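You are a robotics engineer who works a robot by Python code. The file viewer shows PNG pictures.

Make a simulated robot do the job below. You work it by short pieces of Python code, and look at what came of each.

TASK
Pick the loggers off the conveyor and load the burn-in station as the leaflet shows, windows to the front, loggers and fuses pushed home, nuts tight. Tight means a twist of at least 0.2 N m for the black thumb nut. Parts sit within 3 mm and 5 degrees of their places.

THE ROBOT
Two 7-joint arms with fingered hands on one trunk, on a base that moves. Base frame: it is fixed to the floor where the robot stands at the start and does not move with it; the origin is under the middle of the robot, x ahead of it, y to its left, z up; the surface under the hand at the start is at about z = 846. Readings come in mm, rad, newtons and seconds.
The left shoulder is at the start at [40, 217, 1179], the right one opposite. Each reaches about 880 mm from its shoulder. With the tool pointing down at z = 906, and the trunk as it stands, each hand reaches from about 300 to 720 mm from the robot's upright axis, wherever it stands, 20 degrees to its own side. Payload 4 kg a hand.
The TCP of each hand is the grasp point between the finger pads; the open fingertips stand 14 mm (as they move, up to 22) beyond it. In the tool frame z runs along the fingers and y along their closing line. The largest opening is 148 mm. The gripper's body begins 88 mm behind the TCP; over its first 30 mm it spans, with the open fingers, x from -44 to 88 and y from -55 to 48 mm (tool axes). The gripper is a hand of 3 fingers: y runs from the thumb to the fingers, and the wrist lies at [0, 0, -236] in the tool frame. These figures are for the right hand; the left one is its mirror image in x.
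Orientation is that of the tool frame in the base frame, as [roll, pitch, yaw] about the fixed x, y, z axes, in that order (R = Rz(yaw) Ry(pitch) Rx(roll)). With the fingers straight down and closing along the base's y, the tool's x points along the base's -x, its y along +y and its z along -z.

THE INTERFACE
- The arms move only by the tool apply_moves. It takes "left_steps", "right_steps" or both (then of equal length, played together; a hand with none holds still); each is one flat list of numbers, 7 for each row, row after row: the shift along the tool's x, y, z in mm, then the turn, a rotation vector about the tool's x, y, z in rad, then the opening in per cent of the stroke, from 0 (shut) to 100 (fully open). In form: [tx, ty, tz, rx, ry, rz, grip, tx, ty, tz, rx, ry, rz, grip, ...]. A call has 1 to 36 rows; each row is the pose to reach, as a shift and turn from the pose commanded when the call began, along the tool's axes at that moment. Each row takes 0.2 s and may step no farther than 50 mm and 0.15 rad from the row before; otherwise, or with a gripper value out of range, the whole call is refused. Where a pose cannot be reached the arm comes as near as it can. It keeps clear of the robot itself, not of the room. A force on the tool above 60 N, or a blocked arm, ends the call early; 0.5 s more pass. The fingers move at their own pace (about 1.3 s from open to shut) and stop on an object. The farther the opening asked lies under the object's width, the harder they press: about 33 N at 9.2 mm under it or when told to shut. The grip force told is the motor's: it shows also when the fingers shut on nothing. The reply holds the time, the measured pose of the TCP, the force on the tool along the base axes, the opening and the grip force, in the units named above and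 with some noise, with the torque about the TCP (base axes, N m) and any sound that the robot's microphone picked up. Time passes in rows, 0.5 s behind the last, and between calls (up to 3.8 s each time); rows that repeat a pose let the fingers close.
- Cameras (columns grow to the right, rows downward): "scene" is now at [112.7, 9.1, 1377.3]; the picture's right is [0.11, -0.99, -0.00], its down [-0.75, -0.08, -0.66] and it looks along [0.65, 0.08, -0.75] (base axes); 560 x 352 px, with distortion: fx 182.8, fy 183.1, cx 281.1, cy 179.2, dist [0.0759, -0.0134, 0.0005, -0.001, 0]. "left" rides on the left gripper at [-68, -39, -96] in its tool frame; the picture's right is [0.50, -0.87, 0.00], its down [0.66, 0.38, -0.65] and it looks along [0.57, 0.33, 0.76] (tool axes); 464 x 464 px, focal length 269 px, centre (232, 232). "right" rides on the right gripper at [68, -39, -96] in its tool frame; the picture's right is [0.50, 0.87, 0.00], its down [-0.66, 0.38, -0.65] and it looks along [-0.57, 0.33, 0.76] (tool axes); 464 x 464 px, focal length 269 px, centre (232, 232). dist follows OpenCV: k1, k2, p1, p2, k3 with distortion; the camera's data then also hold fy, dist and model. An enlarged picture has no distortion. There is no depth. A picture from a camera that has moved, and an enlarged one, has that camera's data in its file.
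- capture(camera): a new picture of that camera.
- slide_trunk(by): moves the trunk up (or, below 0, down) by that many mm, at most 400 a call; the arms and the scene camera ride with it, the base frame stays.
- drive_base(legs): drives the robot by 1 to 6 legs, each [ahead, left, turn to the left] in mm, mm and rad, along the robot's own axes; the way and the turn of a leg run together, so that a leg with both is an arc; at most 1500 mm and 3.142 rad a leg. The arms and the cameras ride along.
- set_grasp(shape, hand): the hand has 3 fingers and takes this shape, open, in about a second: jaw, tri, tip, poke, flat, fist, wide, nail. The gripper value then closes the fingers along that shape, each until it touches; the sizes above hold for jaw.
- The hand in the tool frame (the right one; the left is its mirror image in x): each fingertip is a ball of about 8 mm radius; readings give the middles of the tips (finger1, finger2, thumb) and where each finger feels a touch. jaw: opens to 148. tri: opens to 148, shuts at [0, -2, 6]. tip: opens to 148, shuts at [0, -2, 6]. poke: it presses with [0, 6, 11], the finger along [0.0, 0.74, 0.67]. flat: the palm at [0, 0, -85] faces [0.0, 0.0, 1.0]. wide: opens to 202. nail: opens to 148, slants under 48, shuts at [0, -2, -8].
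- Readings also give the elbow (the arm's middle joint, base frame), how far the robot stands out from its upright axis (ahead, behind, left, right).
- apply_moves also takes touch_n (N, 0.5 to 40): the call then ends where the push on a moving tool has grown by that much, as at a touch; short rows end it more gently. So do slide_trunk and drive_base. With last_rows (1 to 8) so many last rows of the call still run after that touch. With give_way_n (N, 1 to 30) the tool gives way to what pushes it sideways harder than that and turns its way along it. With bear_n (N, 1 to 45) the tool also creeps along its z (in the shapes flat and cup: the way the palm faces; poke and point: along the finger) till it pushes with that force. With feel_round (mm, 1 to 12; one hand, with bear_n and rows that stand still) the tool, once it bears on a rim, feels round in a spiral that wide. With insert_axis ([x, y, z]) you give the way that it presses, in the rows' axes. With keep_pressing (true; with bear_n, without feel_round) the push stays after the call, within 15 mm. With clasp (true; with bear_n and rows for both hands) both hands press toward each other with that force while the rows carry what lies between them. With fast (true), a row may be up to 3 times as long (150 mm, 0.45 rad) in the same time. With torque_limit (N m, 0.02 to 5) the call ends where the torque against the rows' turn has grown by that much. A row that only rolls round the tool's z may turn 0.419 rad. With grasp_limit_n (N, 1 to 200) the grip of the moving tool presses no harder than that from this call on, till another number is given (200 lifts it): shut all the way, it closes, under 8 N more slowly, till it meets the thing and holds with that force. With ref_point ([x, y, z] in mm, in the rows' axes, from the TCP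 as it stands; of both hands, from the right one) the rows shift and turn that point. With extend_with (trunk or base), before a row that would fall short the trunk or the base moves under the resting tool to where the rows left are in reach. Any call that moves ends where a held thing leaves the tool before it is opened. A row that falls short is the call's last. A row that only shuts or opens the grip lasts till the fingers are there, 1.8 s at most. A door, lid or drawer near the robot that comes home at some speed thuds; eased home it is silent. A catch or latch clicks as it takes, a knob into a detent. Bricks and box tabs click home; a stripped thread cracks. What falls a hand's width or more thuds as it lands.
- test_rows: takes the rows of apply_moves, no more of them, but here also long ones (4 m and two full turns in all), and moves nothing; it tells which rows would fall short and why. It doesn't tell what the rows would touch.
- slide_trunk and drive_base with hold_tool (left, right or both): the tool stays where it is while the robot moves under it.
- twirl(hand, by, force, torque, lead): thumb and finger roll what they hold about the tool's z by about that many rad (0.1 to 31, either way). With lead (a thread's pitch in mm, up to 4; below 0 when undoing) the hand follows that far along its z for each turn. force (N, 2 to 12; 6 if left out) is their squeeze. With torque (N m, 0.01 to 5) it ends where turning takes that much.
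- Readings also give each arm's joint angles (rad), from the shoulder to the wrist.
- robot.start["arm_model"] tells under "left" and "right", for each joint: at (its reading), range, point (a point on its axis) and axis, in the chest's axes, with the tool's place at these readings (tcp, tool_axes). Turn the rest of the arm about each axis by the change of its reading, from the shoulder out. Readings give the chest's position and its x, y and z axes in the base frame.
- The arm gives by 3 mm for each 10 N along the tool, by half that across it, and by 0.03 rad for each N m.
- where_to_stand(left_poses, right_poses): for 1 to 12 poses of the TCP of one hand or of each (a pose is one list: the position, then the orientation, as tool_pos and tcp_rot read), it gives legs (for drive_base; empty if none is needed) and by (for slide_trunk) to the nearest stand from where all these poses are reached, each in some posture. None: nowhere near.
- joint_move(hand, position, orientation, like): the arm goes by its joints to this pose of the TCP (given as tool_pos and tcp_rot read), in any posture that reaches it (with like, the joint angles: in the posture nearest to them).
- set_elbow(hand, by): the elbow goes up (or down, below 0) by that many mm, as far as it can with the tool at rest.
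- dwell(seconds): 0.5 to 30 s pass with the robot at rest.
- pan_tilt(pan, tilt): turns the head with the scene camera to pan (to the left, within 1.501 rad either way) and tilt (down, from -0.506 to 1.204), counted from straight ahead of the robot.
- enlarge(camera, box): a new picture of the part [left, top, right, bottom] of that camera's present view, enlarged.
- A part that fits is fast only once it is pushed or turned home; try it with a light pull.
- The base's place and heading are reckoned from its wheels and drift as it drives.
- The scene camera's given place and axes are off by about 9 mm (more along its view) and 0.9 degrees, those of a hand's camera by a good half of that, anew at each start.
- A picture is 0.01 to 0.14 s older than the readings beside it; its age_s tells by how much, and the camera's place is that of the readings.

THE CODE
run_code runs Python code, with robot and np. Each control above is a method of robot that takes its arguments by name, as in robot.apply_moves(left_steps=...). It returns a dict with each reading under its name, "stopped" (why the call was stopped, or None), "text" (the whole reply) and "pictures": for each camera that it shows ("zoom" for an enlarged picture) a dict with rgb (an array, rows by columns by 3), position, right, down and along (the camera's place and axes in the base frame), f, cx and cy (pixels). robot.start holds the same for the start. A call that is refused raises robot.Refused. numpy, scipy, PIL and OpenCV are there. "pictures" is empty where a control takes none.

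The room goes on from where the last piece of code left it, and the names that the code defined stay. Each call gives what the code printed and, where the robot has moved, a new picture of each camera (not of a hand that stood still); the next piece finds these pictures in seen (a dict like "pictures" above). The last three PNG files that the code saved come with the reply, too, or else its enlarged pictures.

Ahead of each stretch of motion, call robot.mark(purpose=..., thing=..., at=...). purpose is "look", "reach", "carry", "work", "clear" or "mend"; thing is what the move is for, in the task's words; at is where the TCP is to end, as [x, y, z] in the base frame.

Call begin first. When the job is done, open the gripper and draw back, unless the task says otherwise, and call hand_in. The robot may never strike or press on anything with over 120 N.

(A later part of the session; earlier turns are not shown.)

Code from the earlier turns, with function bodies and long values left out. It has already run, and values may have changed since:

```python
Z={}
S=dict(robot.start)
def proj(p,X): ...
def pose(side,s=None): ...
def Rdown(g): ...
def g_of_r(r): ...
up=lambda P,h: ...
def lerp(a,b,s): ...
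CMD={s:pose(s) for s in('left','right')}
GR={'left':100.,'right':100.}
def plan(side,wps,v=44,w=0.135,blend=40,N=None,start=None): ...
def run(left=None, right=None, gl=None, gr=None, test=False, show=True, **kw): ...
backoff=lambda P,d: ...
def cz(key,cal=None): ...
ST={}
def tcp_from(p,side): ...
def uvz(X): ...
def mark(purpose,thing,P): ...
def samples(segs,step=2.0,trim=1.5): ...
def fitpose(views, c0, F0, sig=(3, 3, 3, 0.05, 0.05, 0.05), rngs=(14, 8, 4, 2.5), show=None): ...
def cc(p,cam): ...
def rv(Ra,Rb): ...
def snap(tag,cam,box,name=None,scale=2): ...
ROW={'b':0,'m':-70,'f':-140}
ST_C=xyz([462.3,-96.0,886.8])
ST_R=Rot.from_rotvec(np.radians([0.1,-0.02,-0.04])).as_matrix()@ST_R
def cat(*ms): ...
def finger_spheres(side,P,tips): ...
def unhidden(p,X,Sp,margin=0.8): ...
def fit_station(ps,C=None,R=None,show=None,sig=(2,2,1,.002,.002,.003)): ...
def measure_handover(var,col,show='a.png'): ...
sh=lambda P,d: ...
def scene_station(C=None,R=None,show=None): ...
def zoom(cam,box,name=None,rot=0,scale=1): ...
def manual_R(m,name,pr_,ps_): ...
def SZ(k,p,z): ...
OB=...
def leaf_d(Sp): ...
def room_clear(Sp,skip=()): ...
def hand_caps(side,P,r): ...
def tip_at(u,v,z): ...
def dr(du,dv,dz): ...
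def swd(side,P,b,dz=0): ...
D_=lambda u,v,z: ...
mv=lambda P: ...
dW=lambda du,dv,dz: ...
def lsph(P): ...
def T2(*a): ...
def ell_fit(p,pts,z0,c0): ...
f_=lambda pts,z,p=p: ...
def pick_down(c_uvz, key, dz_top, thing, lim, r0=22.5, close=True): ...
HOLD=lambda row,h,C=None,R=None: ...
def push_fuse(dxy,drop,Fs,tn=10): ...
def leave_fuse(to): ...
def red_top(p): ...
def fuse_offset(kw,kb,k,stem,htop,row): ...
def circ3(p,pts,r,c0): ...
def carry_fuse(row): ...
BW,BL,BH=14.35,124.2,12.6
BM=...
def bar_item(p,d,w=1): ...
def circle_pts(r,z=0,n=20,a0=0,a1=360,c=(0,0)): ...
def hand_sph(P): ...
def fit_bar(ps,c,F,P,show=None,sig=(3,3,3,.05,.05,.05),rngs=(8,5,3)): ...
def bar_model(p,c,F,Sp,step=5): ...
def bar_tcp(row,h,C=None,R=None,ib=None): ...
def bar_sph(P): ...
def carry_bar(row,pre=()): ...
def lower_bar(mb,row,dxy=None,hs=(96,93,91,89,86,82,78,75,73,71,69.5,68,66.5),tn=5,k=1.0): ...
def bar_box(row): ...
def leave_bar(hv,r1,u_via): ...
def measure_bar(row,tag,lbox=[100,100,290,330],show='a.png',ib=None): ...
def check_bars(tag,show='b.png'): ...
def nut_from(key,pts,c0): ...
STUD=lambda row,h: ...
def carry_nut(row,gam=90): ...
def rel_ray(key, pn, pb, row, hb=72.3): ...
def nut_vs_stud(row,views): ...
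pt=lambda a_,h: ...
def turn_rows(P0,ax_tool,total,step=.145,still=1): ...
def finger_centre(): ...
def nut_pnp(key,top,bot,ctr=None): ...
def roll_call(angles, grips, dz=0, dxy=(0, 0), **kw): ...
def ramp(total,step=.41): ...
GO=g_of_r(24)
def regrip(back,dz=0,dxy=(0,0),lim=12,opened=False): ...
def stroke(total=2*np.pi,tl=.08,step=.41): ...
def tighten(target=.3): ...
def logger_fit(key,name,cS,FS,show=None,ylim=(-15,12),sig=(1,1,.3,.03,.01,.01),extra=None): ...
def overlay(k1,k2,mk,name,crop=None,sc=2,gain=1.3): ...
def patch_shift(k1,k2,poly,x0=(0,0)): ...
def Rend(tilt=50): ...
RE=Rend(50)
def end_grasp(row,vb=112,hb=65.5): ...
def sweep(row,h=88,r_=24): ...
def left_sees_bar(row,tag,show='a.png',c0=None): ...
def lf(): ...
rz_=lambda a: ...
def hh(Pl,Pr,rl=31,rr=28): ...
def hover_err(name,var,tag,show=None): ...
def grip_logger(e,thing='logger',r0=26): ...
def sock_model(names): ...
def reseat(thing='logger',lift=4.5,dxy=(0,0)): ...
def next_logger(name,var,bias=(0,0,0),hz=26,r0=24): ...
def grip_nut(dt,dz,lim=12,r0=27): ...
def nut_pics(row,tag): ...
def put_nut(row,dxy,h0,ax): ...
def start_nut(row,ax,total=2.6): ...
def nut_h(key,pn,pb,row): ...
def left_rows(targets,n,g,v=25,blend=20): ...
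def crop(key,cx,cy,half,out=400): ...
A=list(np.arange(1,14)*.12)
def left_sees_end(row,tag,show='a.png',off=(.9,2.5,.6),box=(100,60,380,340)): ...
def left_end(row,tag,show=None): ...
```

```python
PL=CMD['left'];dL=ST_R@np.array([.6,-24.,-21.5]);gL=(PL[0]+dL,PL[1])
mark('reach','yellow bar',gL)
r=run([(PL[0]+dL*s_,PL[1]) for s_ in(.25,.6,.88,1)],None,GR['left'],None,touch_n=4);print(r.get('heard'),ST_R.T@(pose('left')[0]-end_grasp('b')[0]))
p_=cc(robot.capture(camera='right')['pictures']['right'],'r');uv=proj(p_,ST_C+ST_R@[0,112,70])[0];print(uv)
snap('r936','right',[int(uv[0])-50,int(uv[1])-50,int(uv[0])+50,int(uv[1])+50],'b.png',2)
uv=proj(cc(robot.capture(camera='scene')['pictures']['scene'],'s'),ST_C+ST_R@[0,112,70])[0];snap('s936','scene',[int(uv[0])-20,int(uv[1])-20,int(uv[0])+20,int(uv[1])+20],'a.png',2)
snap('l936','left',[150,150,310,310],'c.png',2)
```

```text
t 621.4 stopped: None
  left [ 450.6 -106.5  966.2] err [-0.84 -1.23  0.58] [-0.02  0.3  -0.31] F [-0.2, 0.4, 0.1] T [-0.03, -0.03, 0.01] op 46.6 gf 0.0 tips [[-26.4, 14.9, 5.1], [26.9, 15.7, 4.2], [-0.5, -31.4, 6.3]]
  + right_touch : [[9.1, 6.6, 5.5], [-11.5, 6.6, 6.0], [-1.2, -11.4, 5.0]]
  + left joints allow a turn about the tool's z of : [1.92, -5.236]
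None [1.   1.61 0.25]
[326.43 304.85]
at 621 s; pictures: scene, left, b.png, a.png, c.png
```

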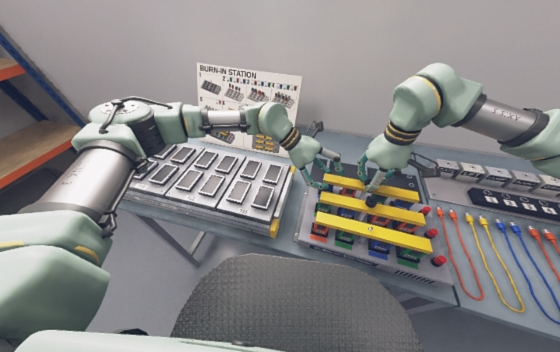

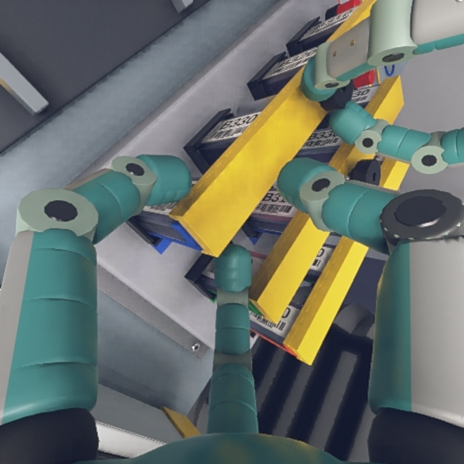

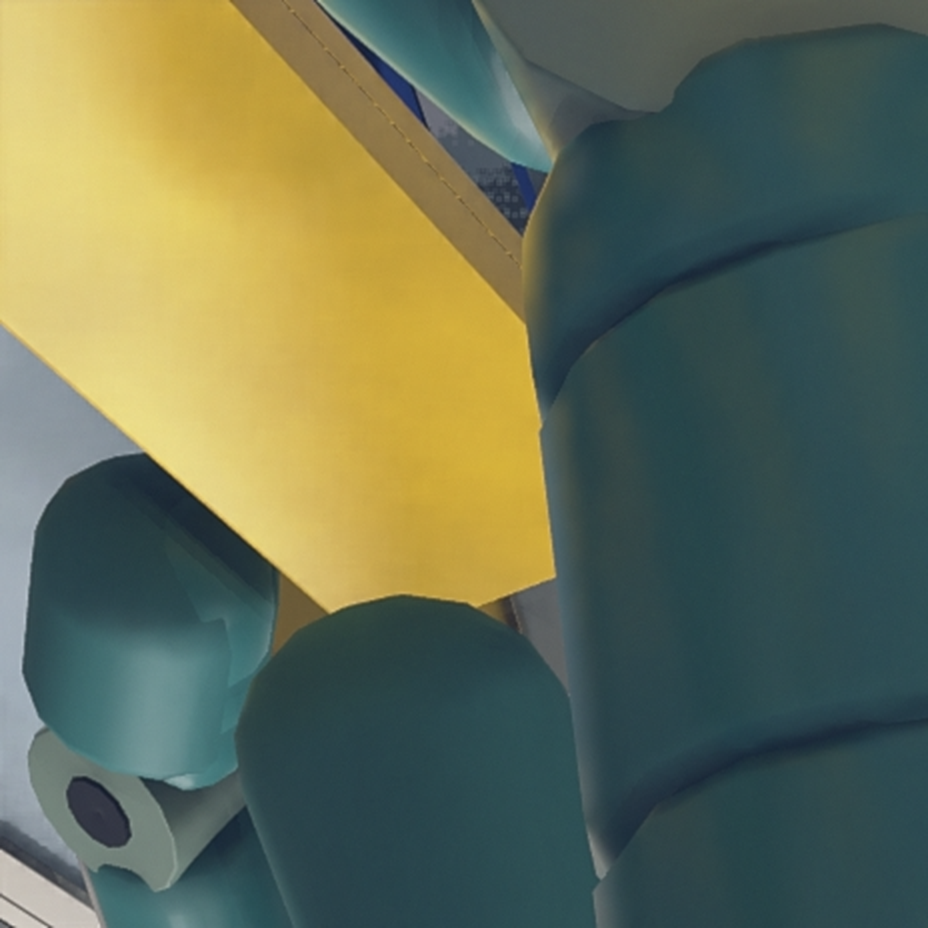

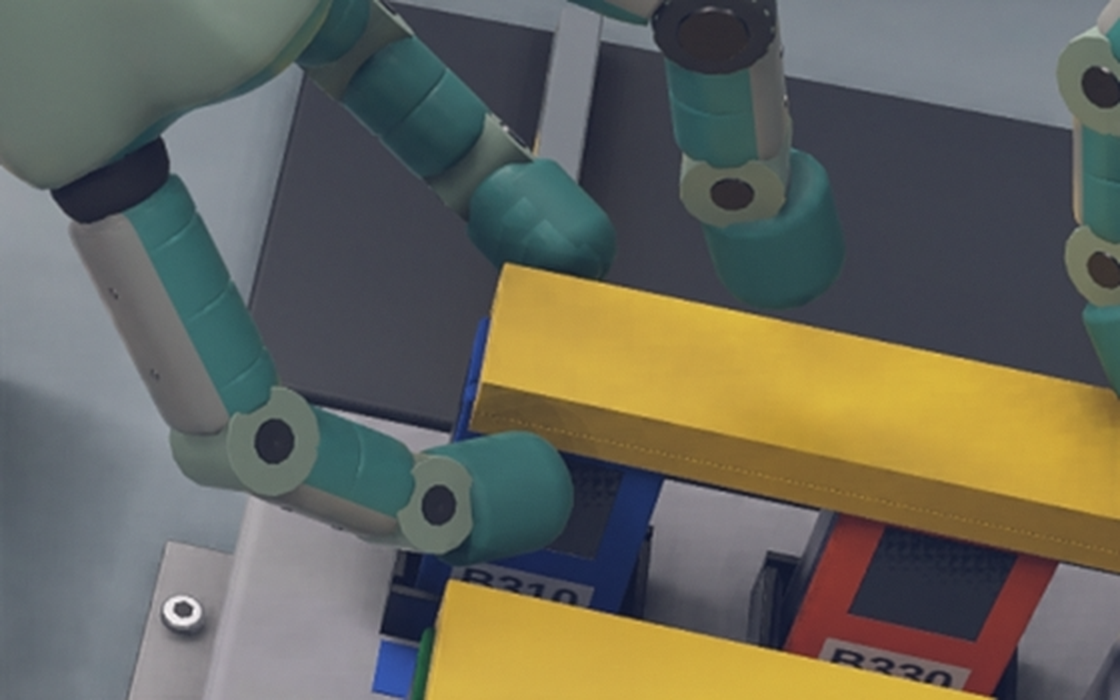

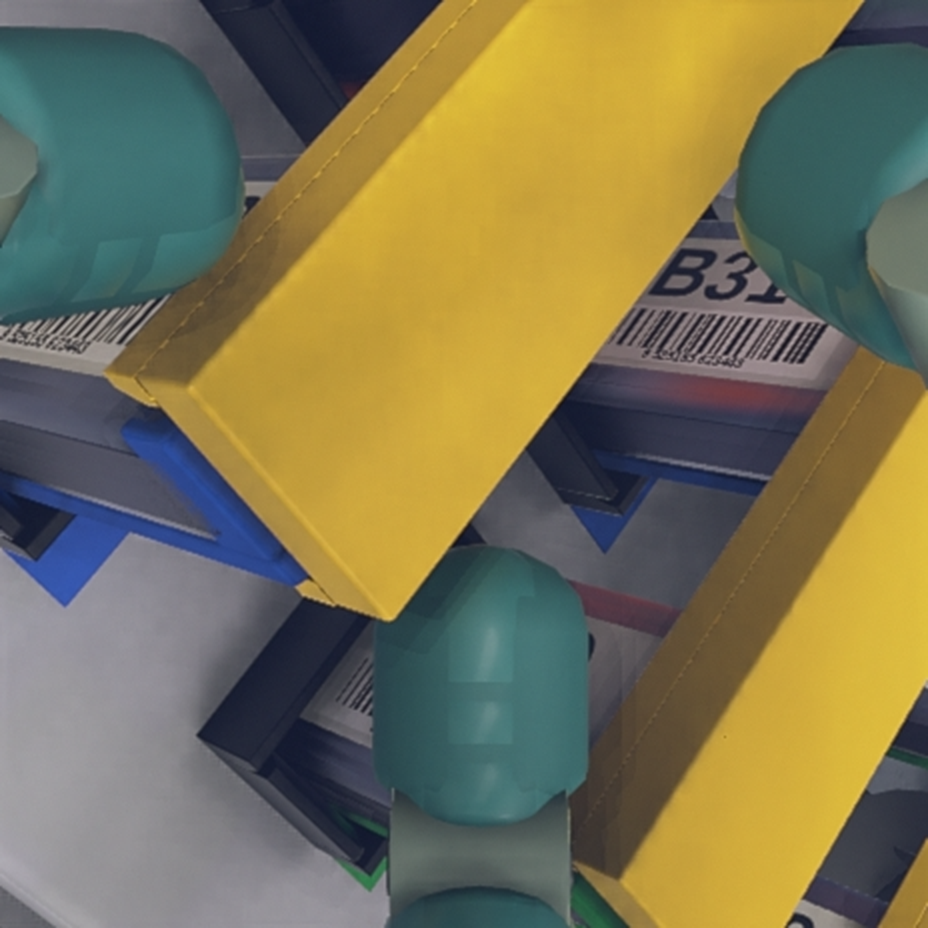

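```python
def end_in_tool(key,row,show=None,c0=None):
    p=cz(key);Pt=tcp_from(Z[key],'left');s=ST[key][1]
    Sp=np.r_[finger_spheres('left',Pt,s['left_fingertips']),hand_sph(pose('right',s))]
    def mdl(p,c,F):
        P,Tn=cat(samples([((BW-.2,BL,-.2),(BW-.2,40,-.2)),((-BW+.2,BL,-.2),(-BW+.2,40,-.2)),((BW,BL,-BH),(BW,40,-BH))],2,2),samples([((BW,BL-.2,-.2),(-BW,BL-.2,-.2)),((BW-4,BL,-7.9),(-BW+4,BL,-7.9))],1.,2))
        ok=unhidden(p,c+P@F.T,Sp,2.5);uv=proj(p,c+P@F.T);ok&=(uv.min(1)>5)&(uv.max(1)<458);return P[ok],Tn[ok]
    best=None;g=end_grasp(row);base=Pt[0]+STUD(row,72.3)-g[0]
    for dx in(0,1.5,-1.5):
        for dy in(0,2,4):
            for dz in(0,2.5):
                c,F=base+ST_R@[dx,dy,dz],ST_R
                for rg in((8,5),(3,2)): c,F,q=fitpose([(p,mdl(p,c,F))],c,F,sig=(2,2,2,.003,.003,.01),rngs=rg)
                sc=q[1]/q[2]-q[0]*.2
                if best is None or sc>best[3]: best=(c,F,q,sc)
    c,F,q,_=best;c,F,q=fitpose([(p,mdl(p,c,F))],c,F,sig=(2,2,2,.003,.003,.01),rngs=(2.5,2),show=show)
    e=ST_R.T@(c+F@[0,112,0]-Pt[0]);print(key,'bar point from the TCP',e,rv(F,ST_R),q);return e
snap('l937','left',[82,82,382,382])
e0=end_in_tool('l900','b','a.png');e1=end_in_tool('l937','b','b.png')
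print(ST['l900'][1]['left_fingertips'])
```

```text
l900 bar point from the TCP [ 0.75  3.72 -4.82] [ 0.    0.47 -0.88] (0.08, 82, 86)
l937 bar point from the TCP [ 2.39  5.5  -6.01] [-0.94  0.92 -0.01] (0.17, 145, 147)
[[-19.6, 9.0, 5.1], [19.8, 9.2, 5.2], [0.0, 0.7, 0.3]]
at 621 s; pictures: a.png, b.png
```

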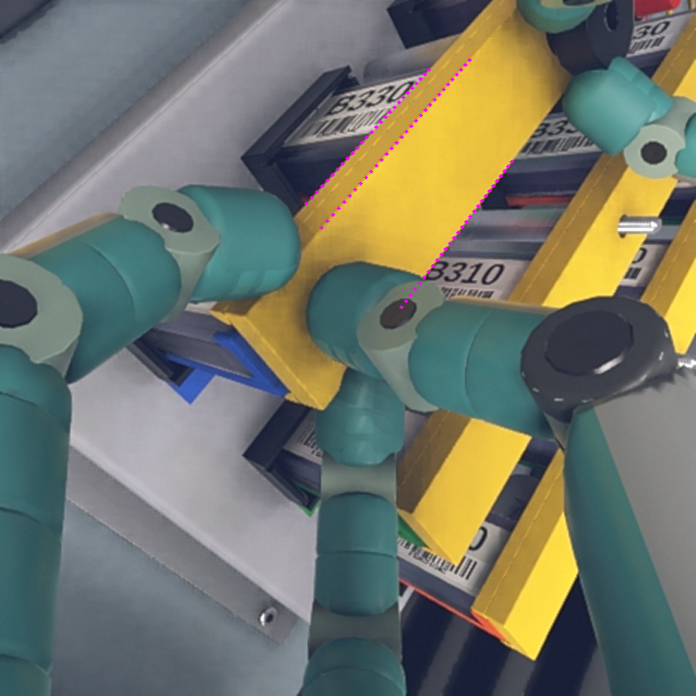

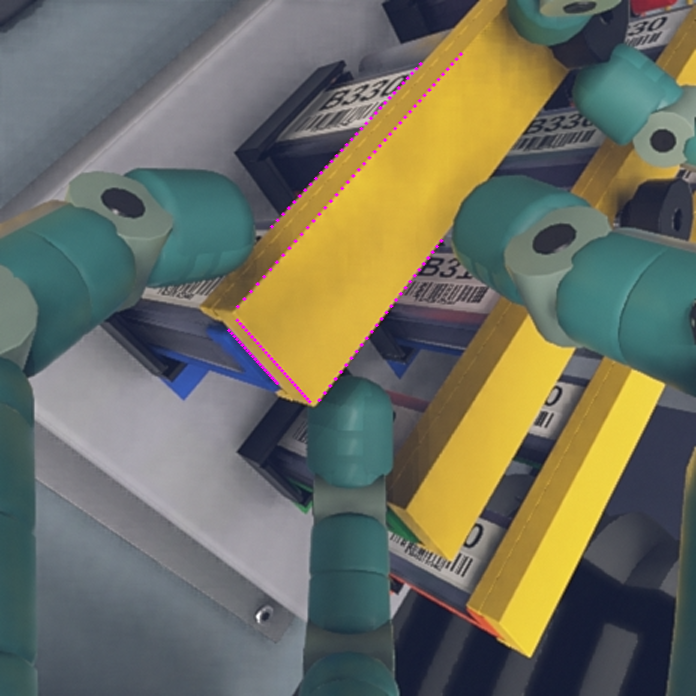

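```python
PL=CMD['left'];P1=(PL[0]+ST_R@[1.0,0,0],PL[1]);mark('work','yellow bar',P1)
r=run([P1,P1,P1,P1],None,[GR['left'],0,0,0],None,grasp_limit_n=8);print(r.get('heard'));lf();print(S['left_touch'],S['right_ft_torque'],S['right_gripper_force'])
snap('l938','left',[82,82,382,382],'b.png',2)
def bar_shift(k1,k2):
    sc=464/928
    b=patch_shift(k1,k2,np.array([(420,190),(560,30),(620,30),(470,230)])*sc);s1=patch_shift(k1,k2,np.array([(320,200),(450,90),(500,100),(380,260)])*sc)
    e=patch_shift(k1,k2,np.array([(300,440),(330,420),(420,520),(400,545),(360,530)])*sc);s2=patch_shift(k1,k2,np.array([(310,600),(370,540),(400,570),(400,690),(380,680)])*sc)
    print('bar end',e,'socket m0',s2,'| bar side',b,'socket b1',s1)
bar_shift('l937','l938')
```

```text
t 625.3 stopped: None
  left [ 450.8 -105.8  965.1] err [-1.61 -0.28 -0.52] [-0.05  0.19 -0.31] F [0.6, -0.3, -0.7] T [-0.02, 0.02, 0.03] op 15.6 gf 8.1 tips [[-21.0, 10.5, 5.1], [20.0, 10.8, 5.4], [0.4, -0.7, 2.7]]
  + left_mean force : [0.56, 0.81, 0.18]
  + left_touch : [[-15.7, 11.3, 5.2], [13.5, 10.0, 5.3], [0.8, 5.9, 6.9]]
  + right_mean force : [-2.06, -0.86, 1.09]
  + right_touch : [[10.4, 6.9, 5.7], [-11.7, 6.1, 5.9], [-1.4, -11.0, 5.8]]
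  + left joints allow a turn about the tool's z of : [1.92, -5.236]
None
   left force (across, along, up) [0.34 0.93 0.18] right [-1.77 -1.35  1.09]
[[-15.7, 11.3, 5.2], [13.5, 10.0, 5.3], [0.8, 5.9, 6.9]] [0.01, 0.0, 0.12] 11.9
bar end (array([3.62, 0.63]), np.float64(0.039)) socket m0 (array([1.87, 0.13]), np.float64(0.006)) | bar side (array([ 2.54, -0.  ]), np.float64(0.039)) socket b1 (array([2.1 , 0.03]), np.float64(0.008))
at 625 s; pictures: scene, left, b.png
```

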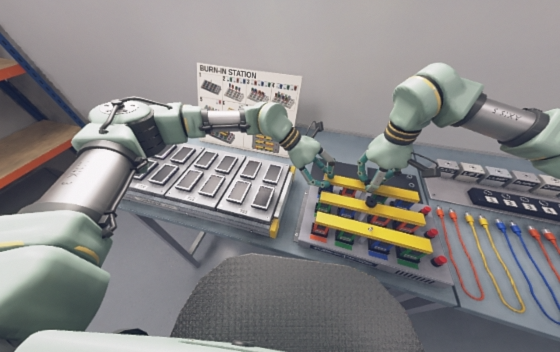

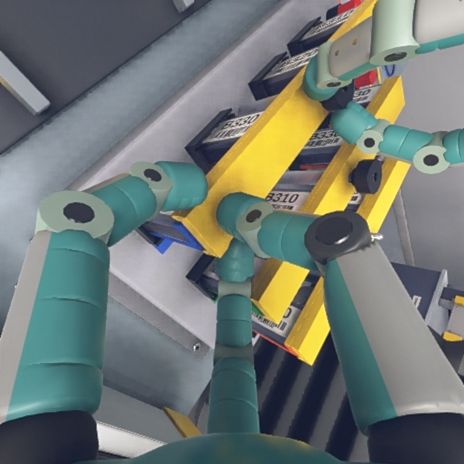

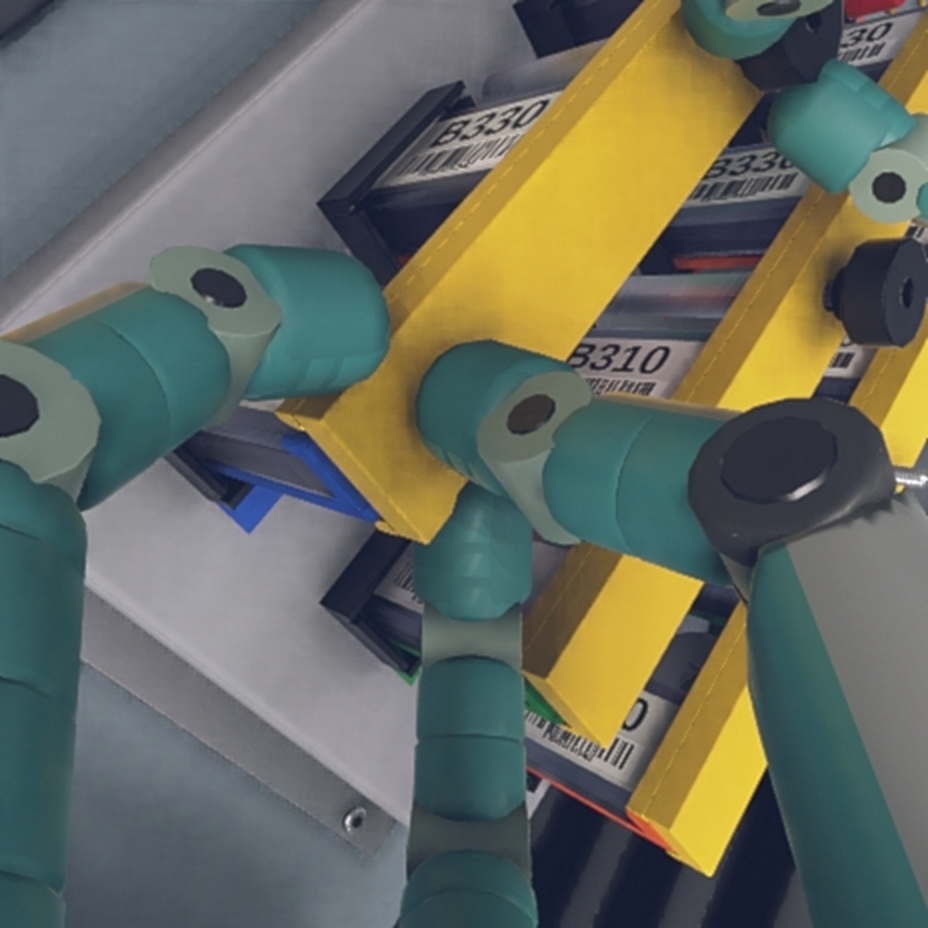

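```python
def tight_nut(T0,target=.28):
    mark('work','black thumb nut',CMD['right'])
    A=[0.]+list(np.arange(1,15)*.045);r=roll_call(A,[0]*len(A),torque_limit=target-T0,grasp_limit_n=24)
    print('   left F',ST_R.T@np.array(S['left_ft_force']));return r
r=tight_nut(.125,.285)
Tq=S['right_ft_torque'][2]
snap('r939','right',[182,162,272,252],'a.png',2)
if r['stopped'] and 'torque' in r['stopped'] and Tq>=.245:
    CMD['right']=pose('right');r=roll_call([0.],[GO])
snap('l939','left',[82,82,382,382],'b.png',2);bar_shift('l938','l939')
```

```text
t 627.3 stopped in row 6 (left hand): the held thing left the tool; the commanded pose is now the measured one | pos [ 1.27 -1.18 88.8 ] gam -4.7 F [-1.6, -0.2, 1.0] T [0.0, 0.02, 0.24] gf 23.8 tips [[15.6, 7.2, 6.5], [-15.0, 9.7, 6.0], [-1.3, -15.1, 5.3]] room [1.396, -5.236] 
   left F [ 1.12 -0.33 -3.3 ]
bar end (array([-1.8 , -0.81]), np.float64(0.01)) socket m0 (array([-0.7 , -0.26]), np.float64(0.003)) | bar side (array([-1.43,  0.27]), np.float64(0.031)) socket b1 (array([-0.95,  0.21]), np.float64(0.01))
at 628 s; pictures: scene, right, a.png, b.png
```

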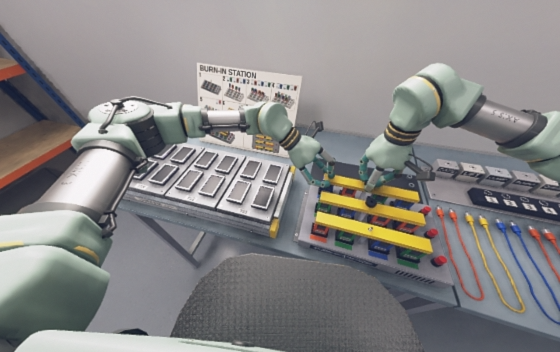

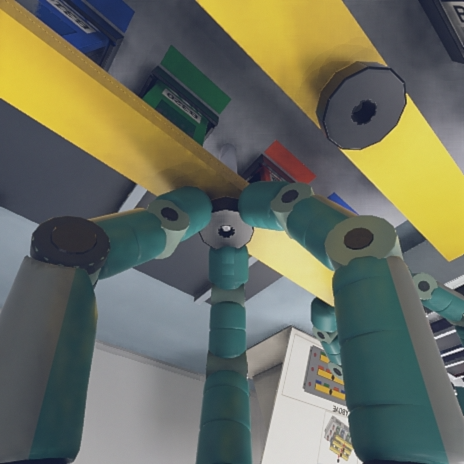

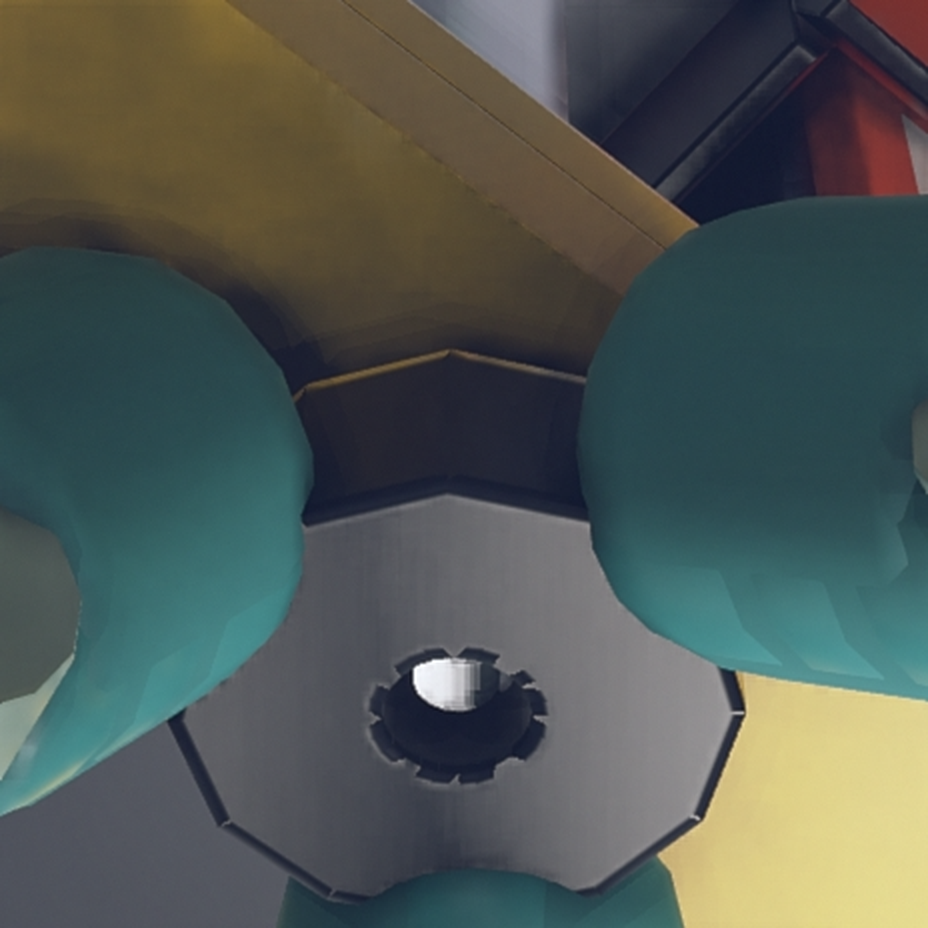

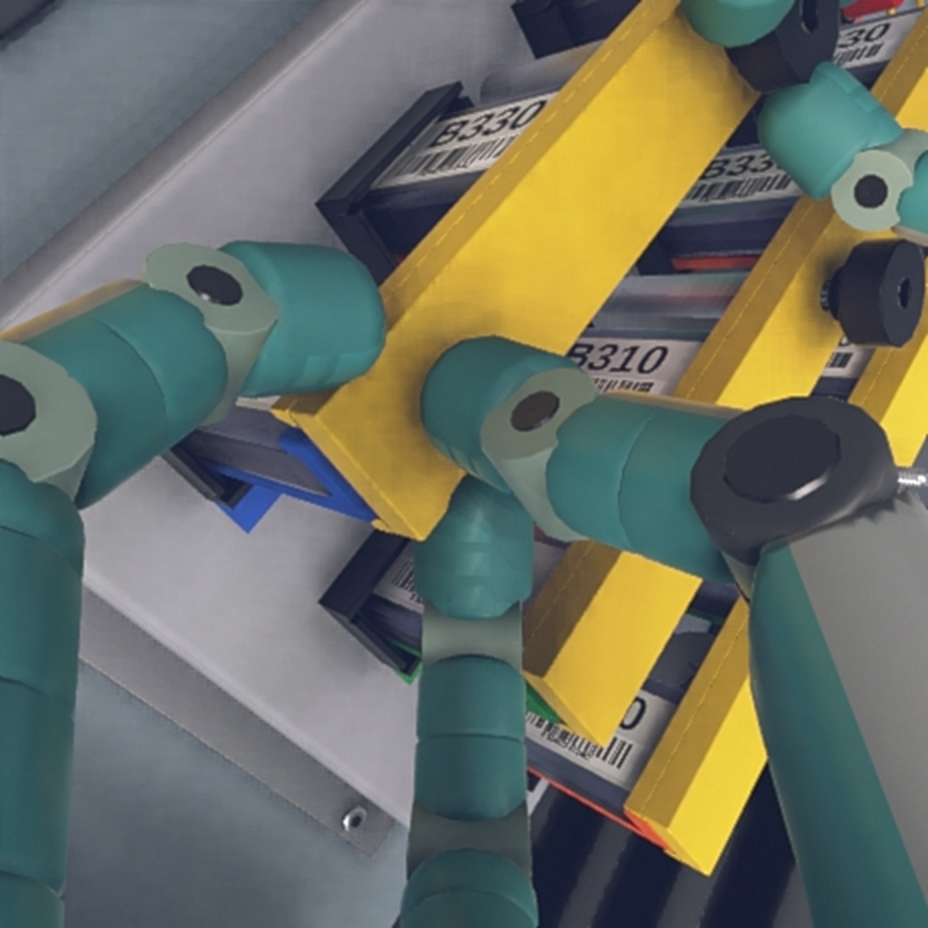

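```python
print(S['left_touch'],S['left_fingertips'],S['left_gripper_force'])
A=list(np.arange(1,5)*.035);r=roll_call(A,[0]*len(A),torque_limit=.06);print('   left F',ST_R.T@np.array(S['left_ft_force']))
Tq=S['right_ft_torque'][2]
snap('r940','right',[182,162,272,252],'a.png',2)
if Tq>=.265:
    CMD['right']=pose('right');r=roll_call([0.],[GO]);print('   left F',ST_R.T@np.array(S['left_ft_force']))
snap('l940','left',[82,82,382,382],'b.png',2);bar_shift('l938','l940')
```

```text
[[-15.5, 11.6, 4.6], [13.7, 10.9, 4.6], None] [[-20.5, 10.9, 4.9], [20.7, 9.1, 4.6], [-0.3, -1.4, 2.6]] 5.6
t 628.7 stopped in row 3 (left hand): the held thing left the tool; the commanded pose is now the measured one | pos [ 0.86 -1.18 88.8 ] gam -6.2 F [-1.1, 0.5, 0.9] T [0.0, -0.01, 0.26] gf 24.1 tips [[13.2, 7.8, 5.6], [-15.7, 8.8, 6.0], [0.4, -15.5, 4.8]] room [1.396, -5.236] 
   left F [ 1.39  0.98 -2.8 ]
bar end (array([-1.38, -1.19]), np.float64(0.012)) socket m0 (array([-0.4, -0.5]), np.float64(0.003)) | bar side (array([-1.03, -0.  ]), np.float64(0.031)) socket b1 (array([-0.59, -0.05]), np.float64(0.01))
at 629 s; pictures: scene, a.png, b.png
```

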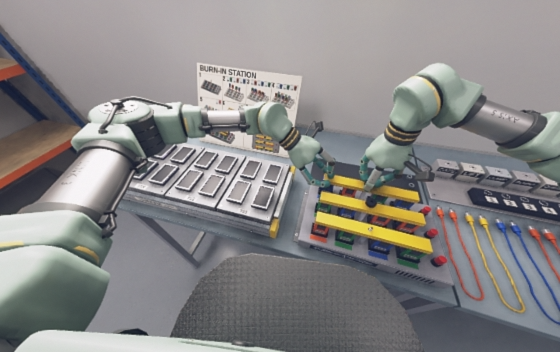

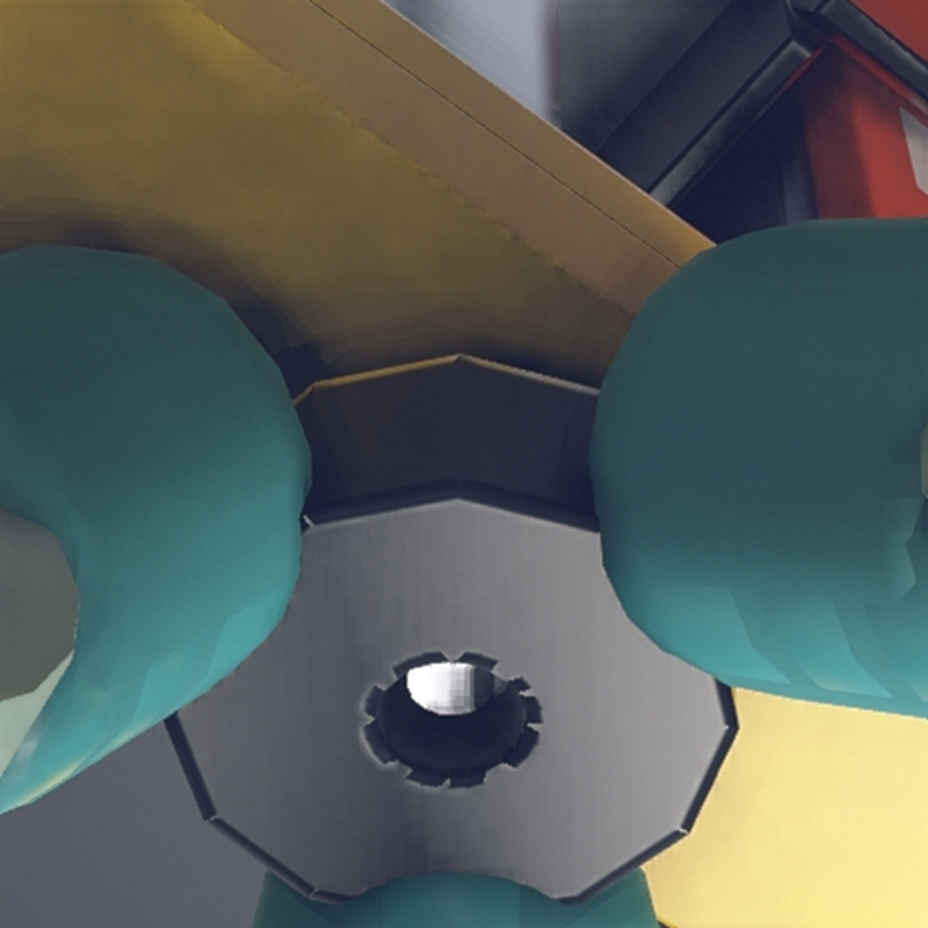

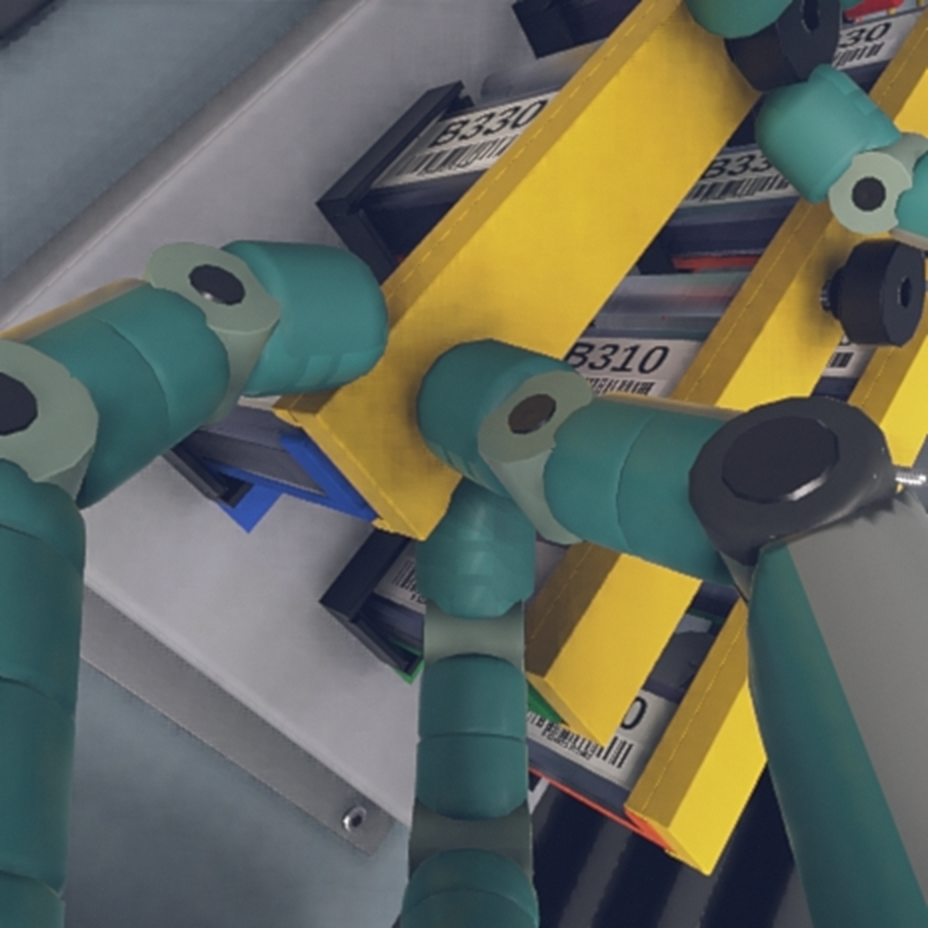

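```python
r=roll_call([.07],[0]);print('   left F',ST_R.T@np.array(S['left_ft_force']))
Tq=S['right_ft_torque'][2]
snap('r941','right',[182,162,272,252],'a.png',2)
if Tq>=.25:
    CMD['right']=pose('right');r=roll_call([0.],[GO]);print('   left F',ST_R.T@np.array(S['left_ft_force']))
snap('l941','left',[82,82,382,382],'b.png',2);bar_shift('l938','l941')
```

```text
t 630.3 stopped in row 1 (left hand): the held thing left the tool; the commanded pose is now the measured one | pos [-0.38 -0.79 88.5 ] gam -9.0 F [-0.8, -1.9, 0.9] T [-0.01, -0.04, 0.28] gf 24.7 tips [[13.2, 7.8, 5.6], [-15.7, 8.8, 6.0], [0.4, -15.5, 4.8]] room [1.222, -5.236] 
   left F [ 0.58  0.15 -2.6 ]
t 631.6 stopped in row 1 (left hand): the held thing left the tool; the commanded pose is now the measured one | pos [-0.23 -1.37 88.7 ] gam -9.6 F [0.4, 0.0, -0.2] T [-0.01, 0.0, 0.01] gf 0.0 tips [[20.2, 12.0, 5.4], [-20.6, 11.8, 5.9], [0.7, -23.6, 4.6]] room [1.396, -5.236] 
   left F [ 0.85  0.32 -2.3 ]
bar end (array([-1.75, -0.84]), np.float64(0.008)) socket m0 (array([-0.76, -0.52]), np.float64(0.003)) | bar side (array([-1.47,  0.09]), np.float64(0.017)) socket b1 (array([-1.1 ,  0.06]), np.float64(0.008))
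at 632 s; pictures: scene, right, a.png, b.png
```

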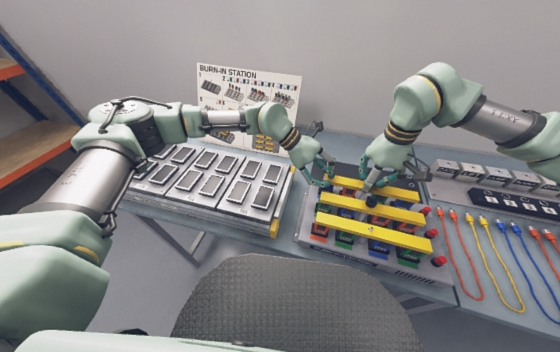

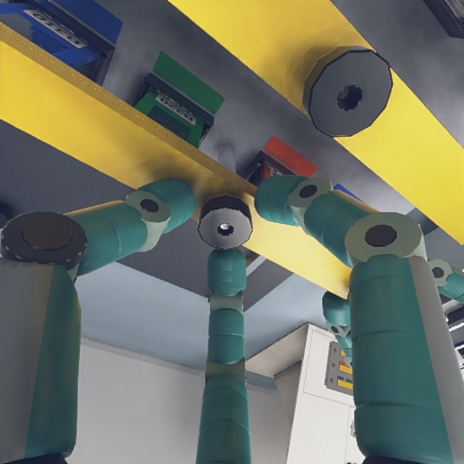

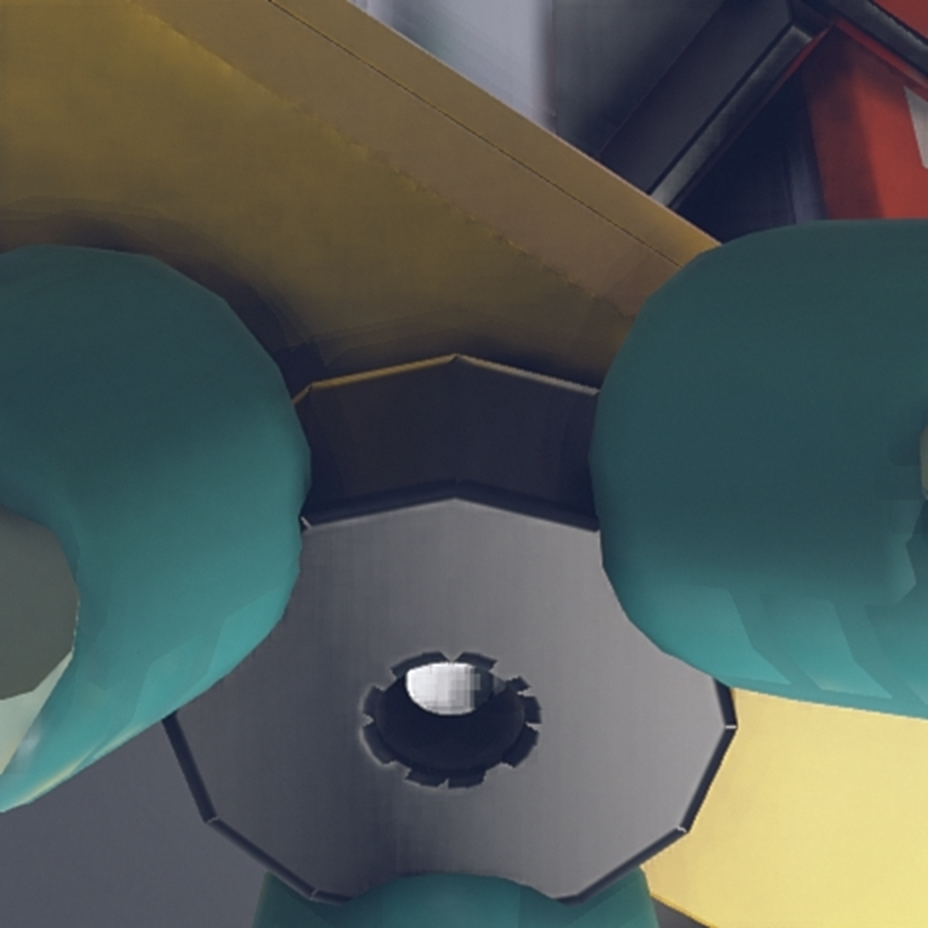

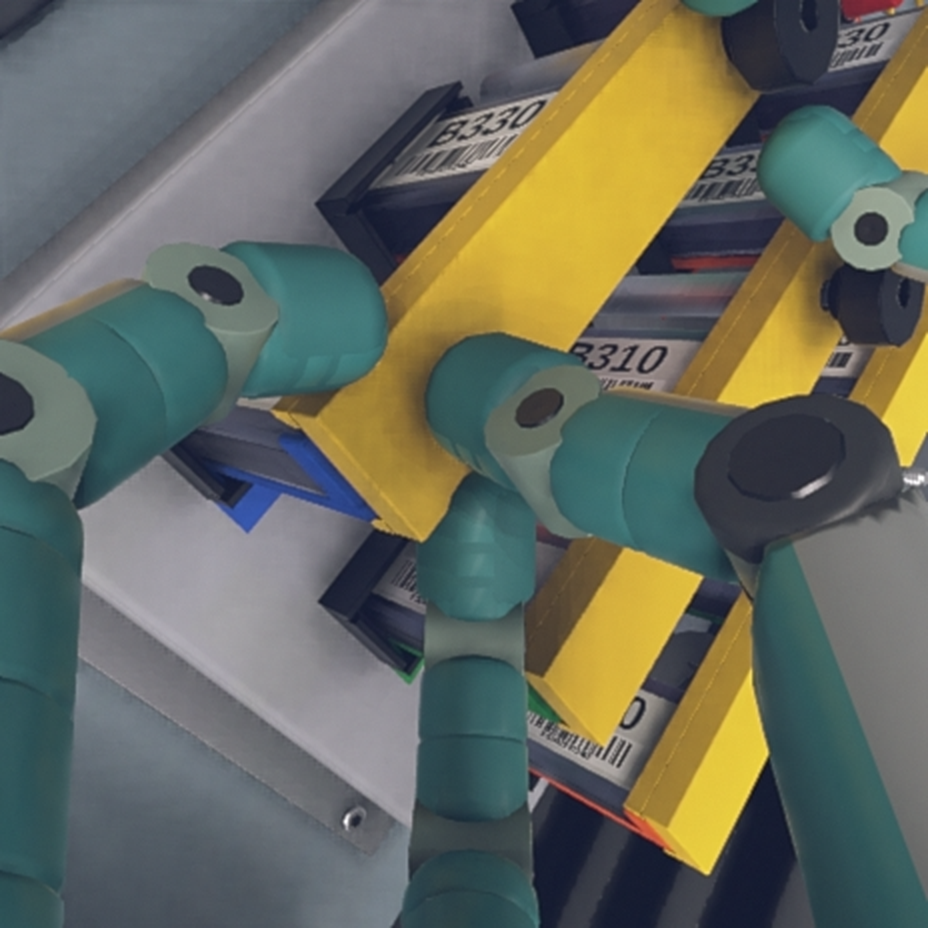

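```python
CMD['left']=(pose('left')[0],RE);CMD['right']=pose('right')
OB['nutb']=((lambda u:(tuple(u-[13,13,15]),tuple(u+[13,13,0])))(uvz(STUD('b',87.5))))
PL=CMD['left'];P0=CMD['right'];LOFF=ST_R@[1.6,1.6,.3]
lh=backoff(end_grasp('m'),32);lh=(lh[0]+LOFF,lh[1])
Lp=[backoff(PL,5)]+plan('left',[backoff(PL,40),backoff(lh,8),lh],start=backoff(PL,5),v=16,blend=[14,8])
hv=(STUD('m',110)+ST_R@[.5,0,0],Rdown(75.3))
Rp=plan('right',[up(P0,24),(hv[0]+ST_R@[5,0,3],lerp(P0,hv,.9)[1]),hv],v=20,w=.145,blend=[8,5])
n=max(len(Lp),len(Rp));print(len(Lp),len(Rp))
Lq=Lp+[Lp[-1]]*(n-len(Lp));Rq=Rp+[Rp[-1]]*(n-len(Rp))
print([room_clear(hand_caps('left',P,31)) for P in Lp]);print([room_clear(hand_caps('right',P,24)) for P in Rp]);print([hh(a,b,31,24) for a,b in zip(Lq,Rq)])
rt=run(Lp,Rp,g_of_r(31),GO,test=True)
```

```text
10 14
[('barb', 2), ('barb', 2), ('barb', 6), ('barb', 17), ('barb', 19), ('barb', 19), ('barm', 19), ('barm', 19), ('barm', 17), ('barm', 13)]
[('nutb', -2), ('nutb', 8), ('nutb', 11), ('nutb', 12), ('nutm', 12), ('nutm', 8), ('nutm', 7), ('nutm', 7), ('nutm', 7), ('nutm', 7), ('nutm', 8), ('nutm', 8), ('nutm', 7), ('nutm', 6)]
[np.float64(58.0), np.float64(63.0), np.float64(63.0), np.float64(63.0), np.float64(61.0), np.float64(59.0), np.float64(57.0), np.float64(56.0), np.float64(52.0), np.float64(48.0), np.float64(49.0), np.float64(53.0), np.float64(56.0), np.float64(57.0)]
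every row is in reach
at 632 s; pictures: scene
```

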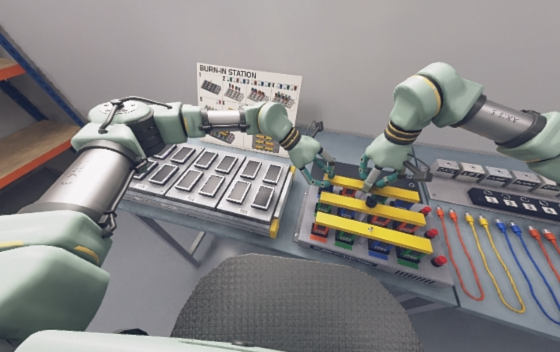

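```python
mark('clear','yellow bar',Lp[2])
r=run([PL],None,g_of_r(31),None);print(r.get('heard'))
if r['stopped']: CMD['left']=PL
if min(np.linalg.norm(np.array(S['left_fingertips'])[:,:2],axis=1))>26:
    mark('reach','black thumb nut',hv);r=run(Lp,Rp,g_of_r(31),GO);print(r.get('heard'))
    snap('r942','right',[132,112,332,312],'b.png',2);snap('l942','left',[100,40,400,340],'c.png',2)
```

```text
t 633.2 stopped: None
  left [ 450.7 -105.7  967.5] err [-0.7  0.7  0.5] [-0.05  0.19 -0.31] F [-0.1, 0.1, -0.1] T [-0.02, 0.01, 0.02] op 46.9 gf 0.1 tips [[-26.6, 16.5, 6.0], [26.6, 14.6, 5.9], [-0.2, -30.8, 6.0]]
  + left_mean force : [0.49, 0.02, -0.83]
  + right_mean force : [-0.12, -0.04, 0.15]
  + left joints allow a turn about the tool's z of : [1.92, -5.236]
None
t 636.3 stopped: None
  left [390.4 -64.2 988.1] err [0.69 0.98 1.23] [-0.05  0.19 -0.31] F [-0.9, 0.6, -0.6] T [-0.01, -0.02, 0.01] op 46.9 gf 0.1 tips [[-26.6, 16.5, 6.0], [26.6, 14.6, 5.9], [-0.2, -30.8, 6.0]]
  right [ 355.7 -194.8  996.8] err [ 1.25  0.09 -0.01] [0.13 0.06 0.14] F [0.2, -0.3, -0.1] T [0.02, -0.03, 0.03] op 32.6 gf 0.1 tips [[21.2, 11.8, 5.5], [-20.6, 11.8, 5.9], [-0.5, -24.0, 4.0]]
  + left joints allow a turn about the tool's z of : [2.094, -5.236]
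  + right joints allow a turn about the tool's z of : [2.618, -4.014]
None
at 636 s; pictures: scene, right, left, b.png, c.png
```

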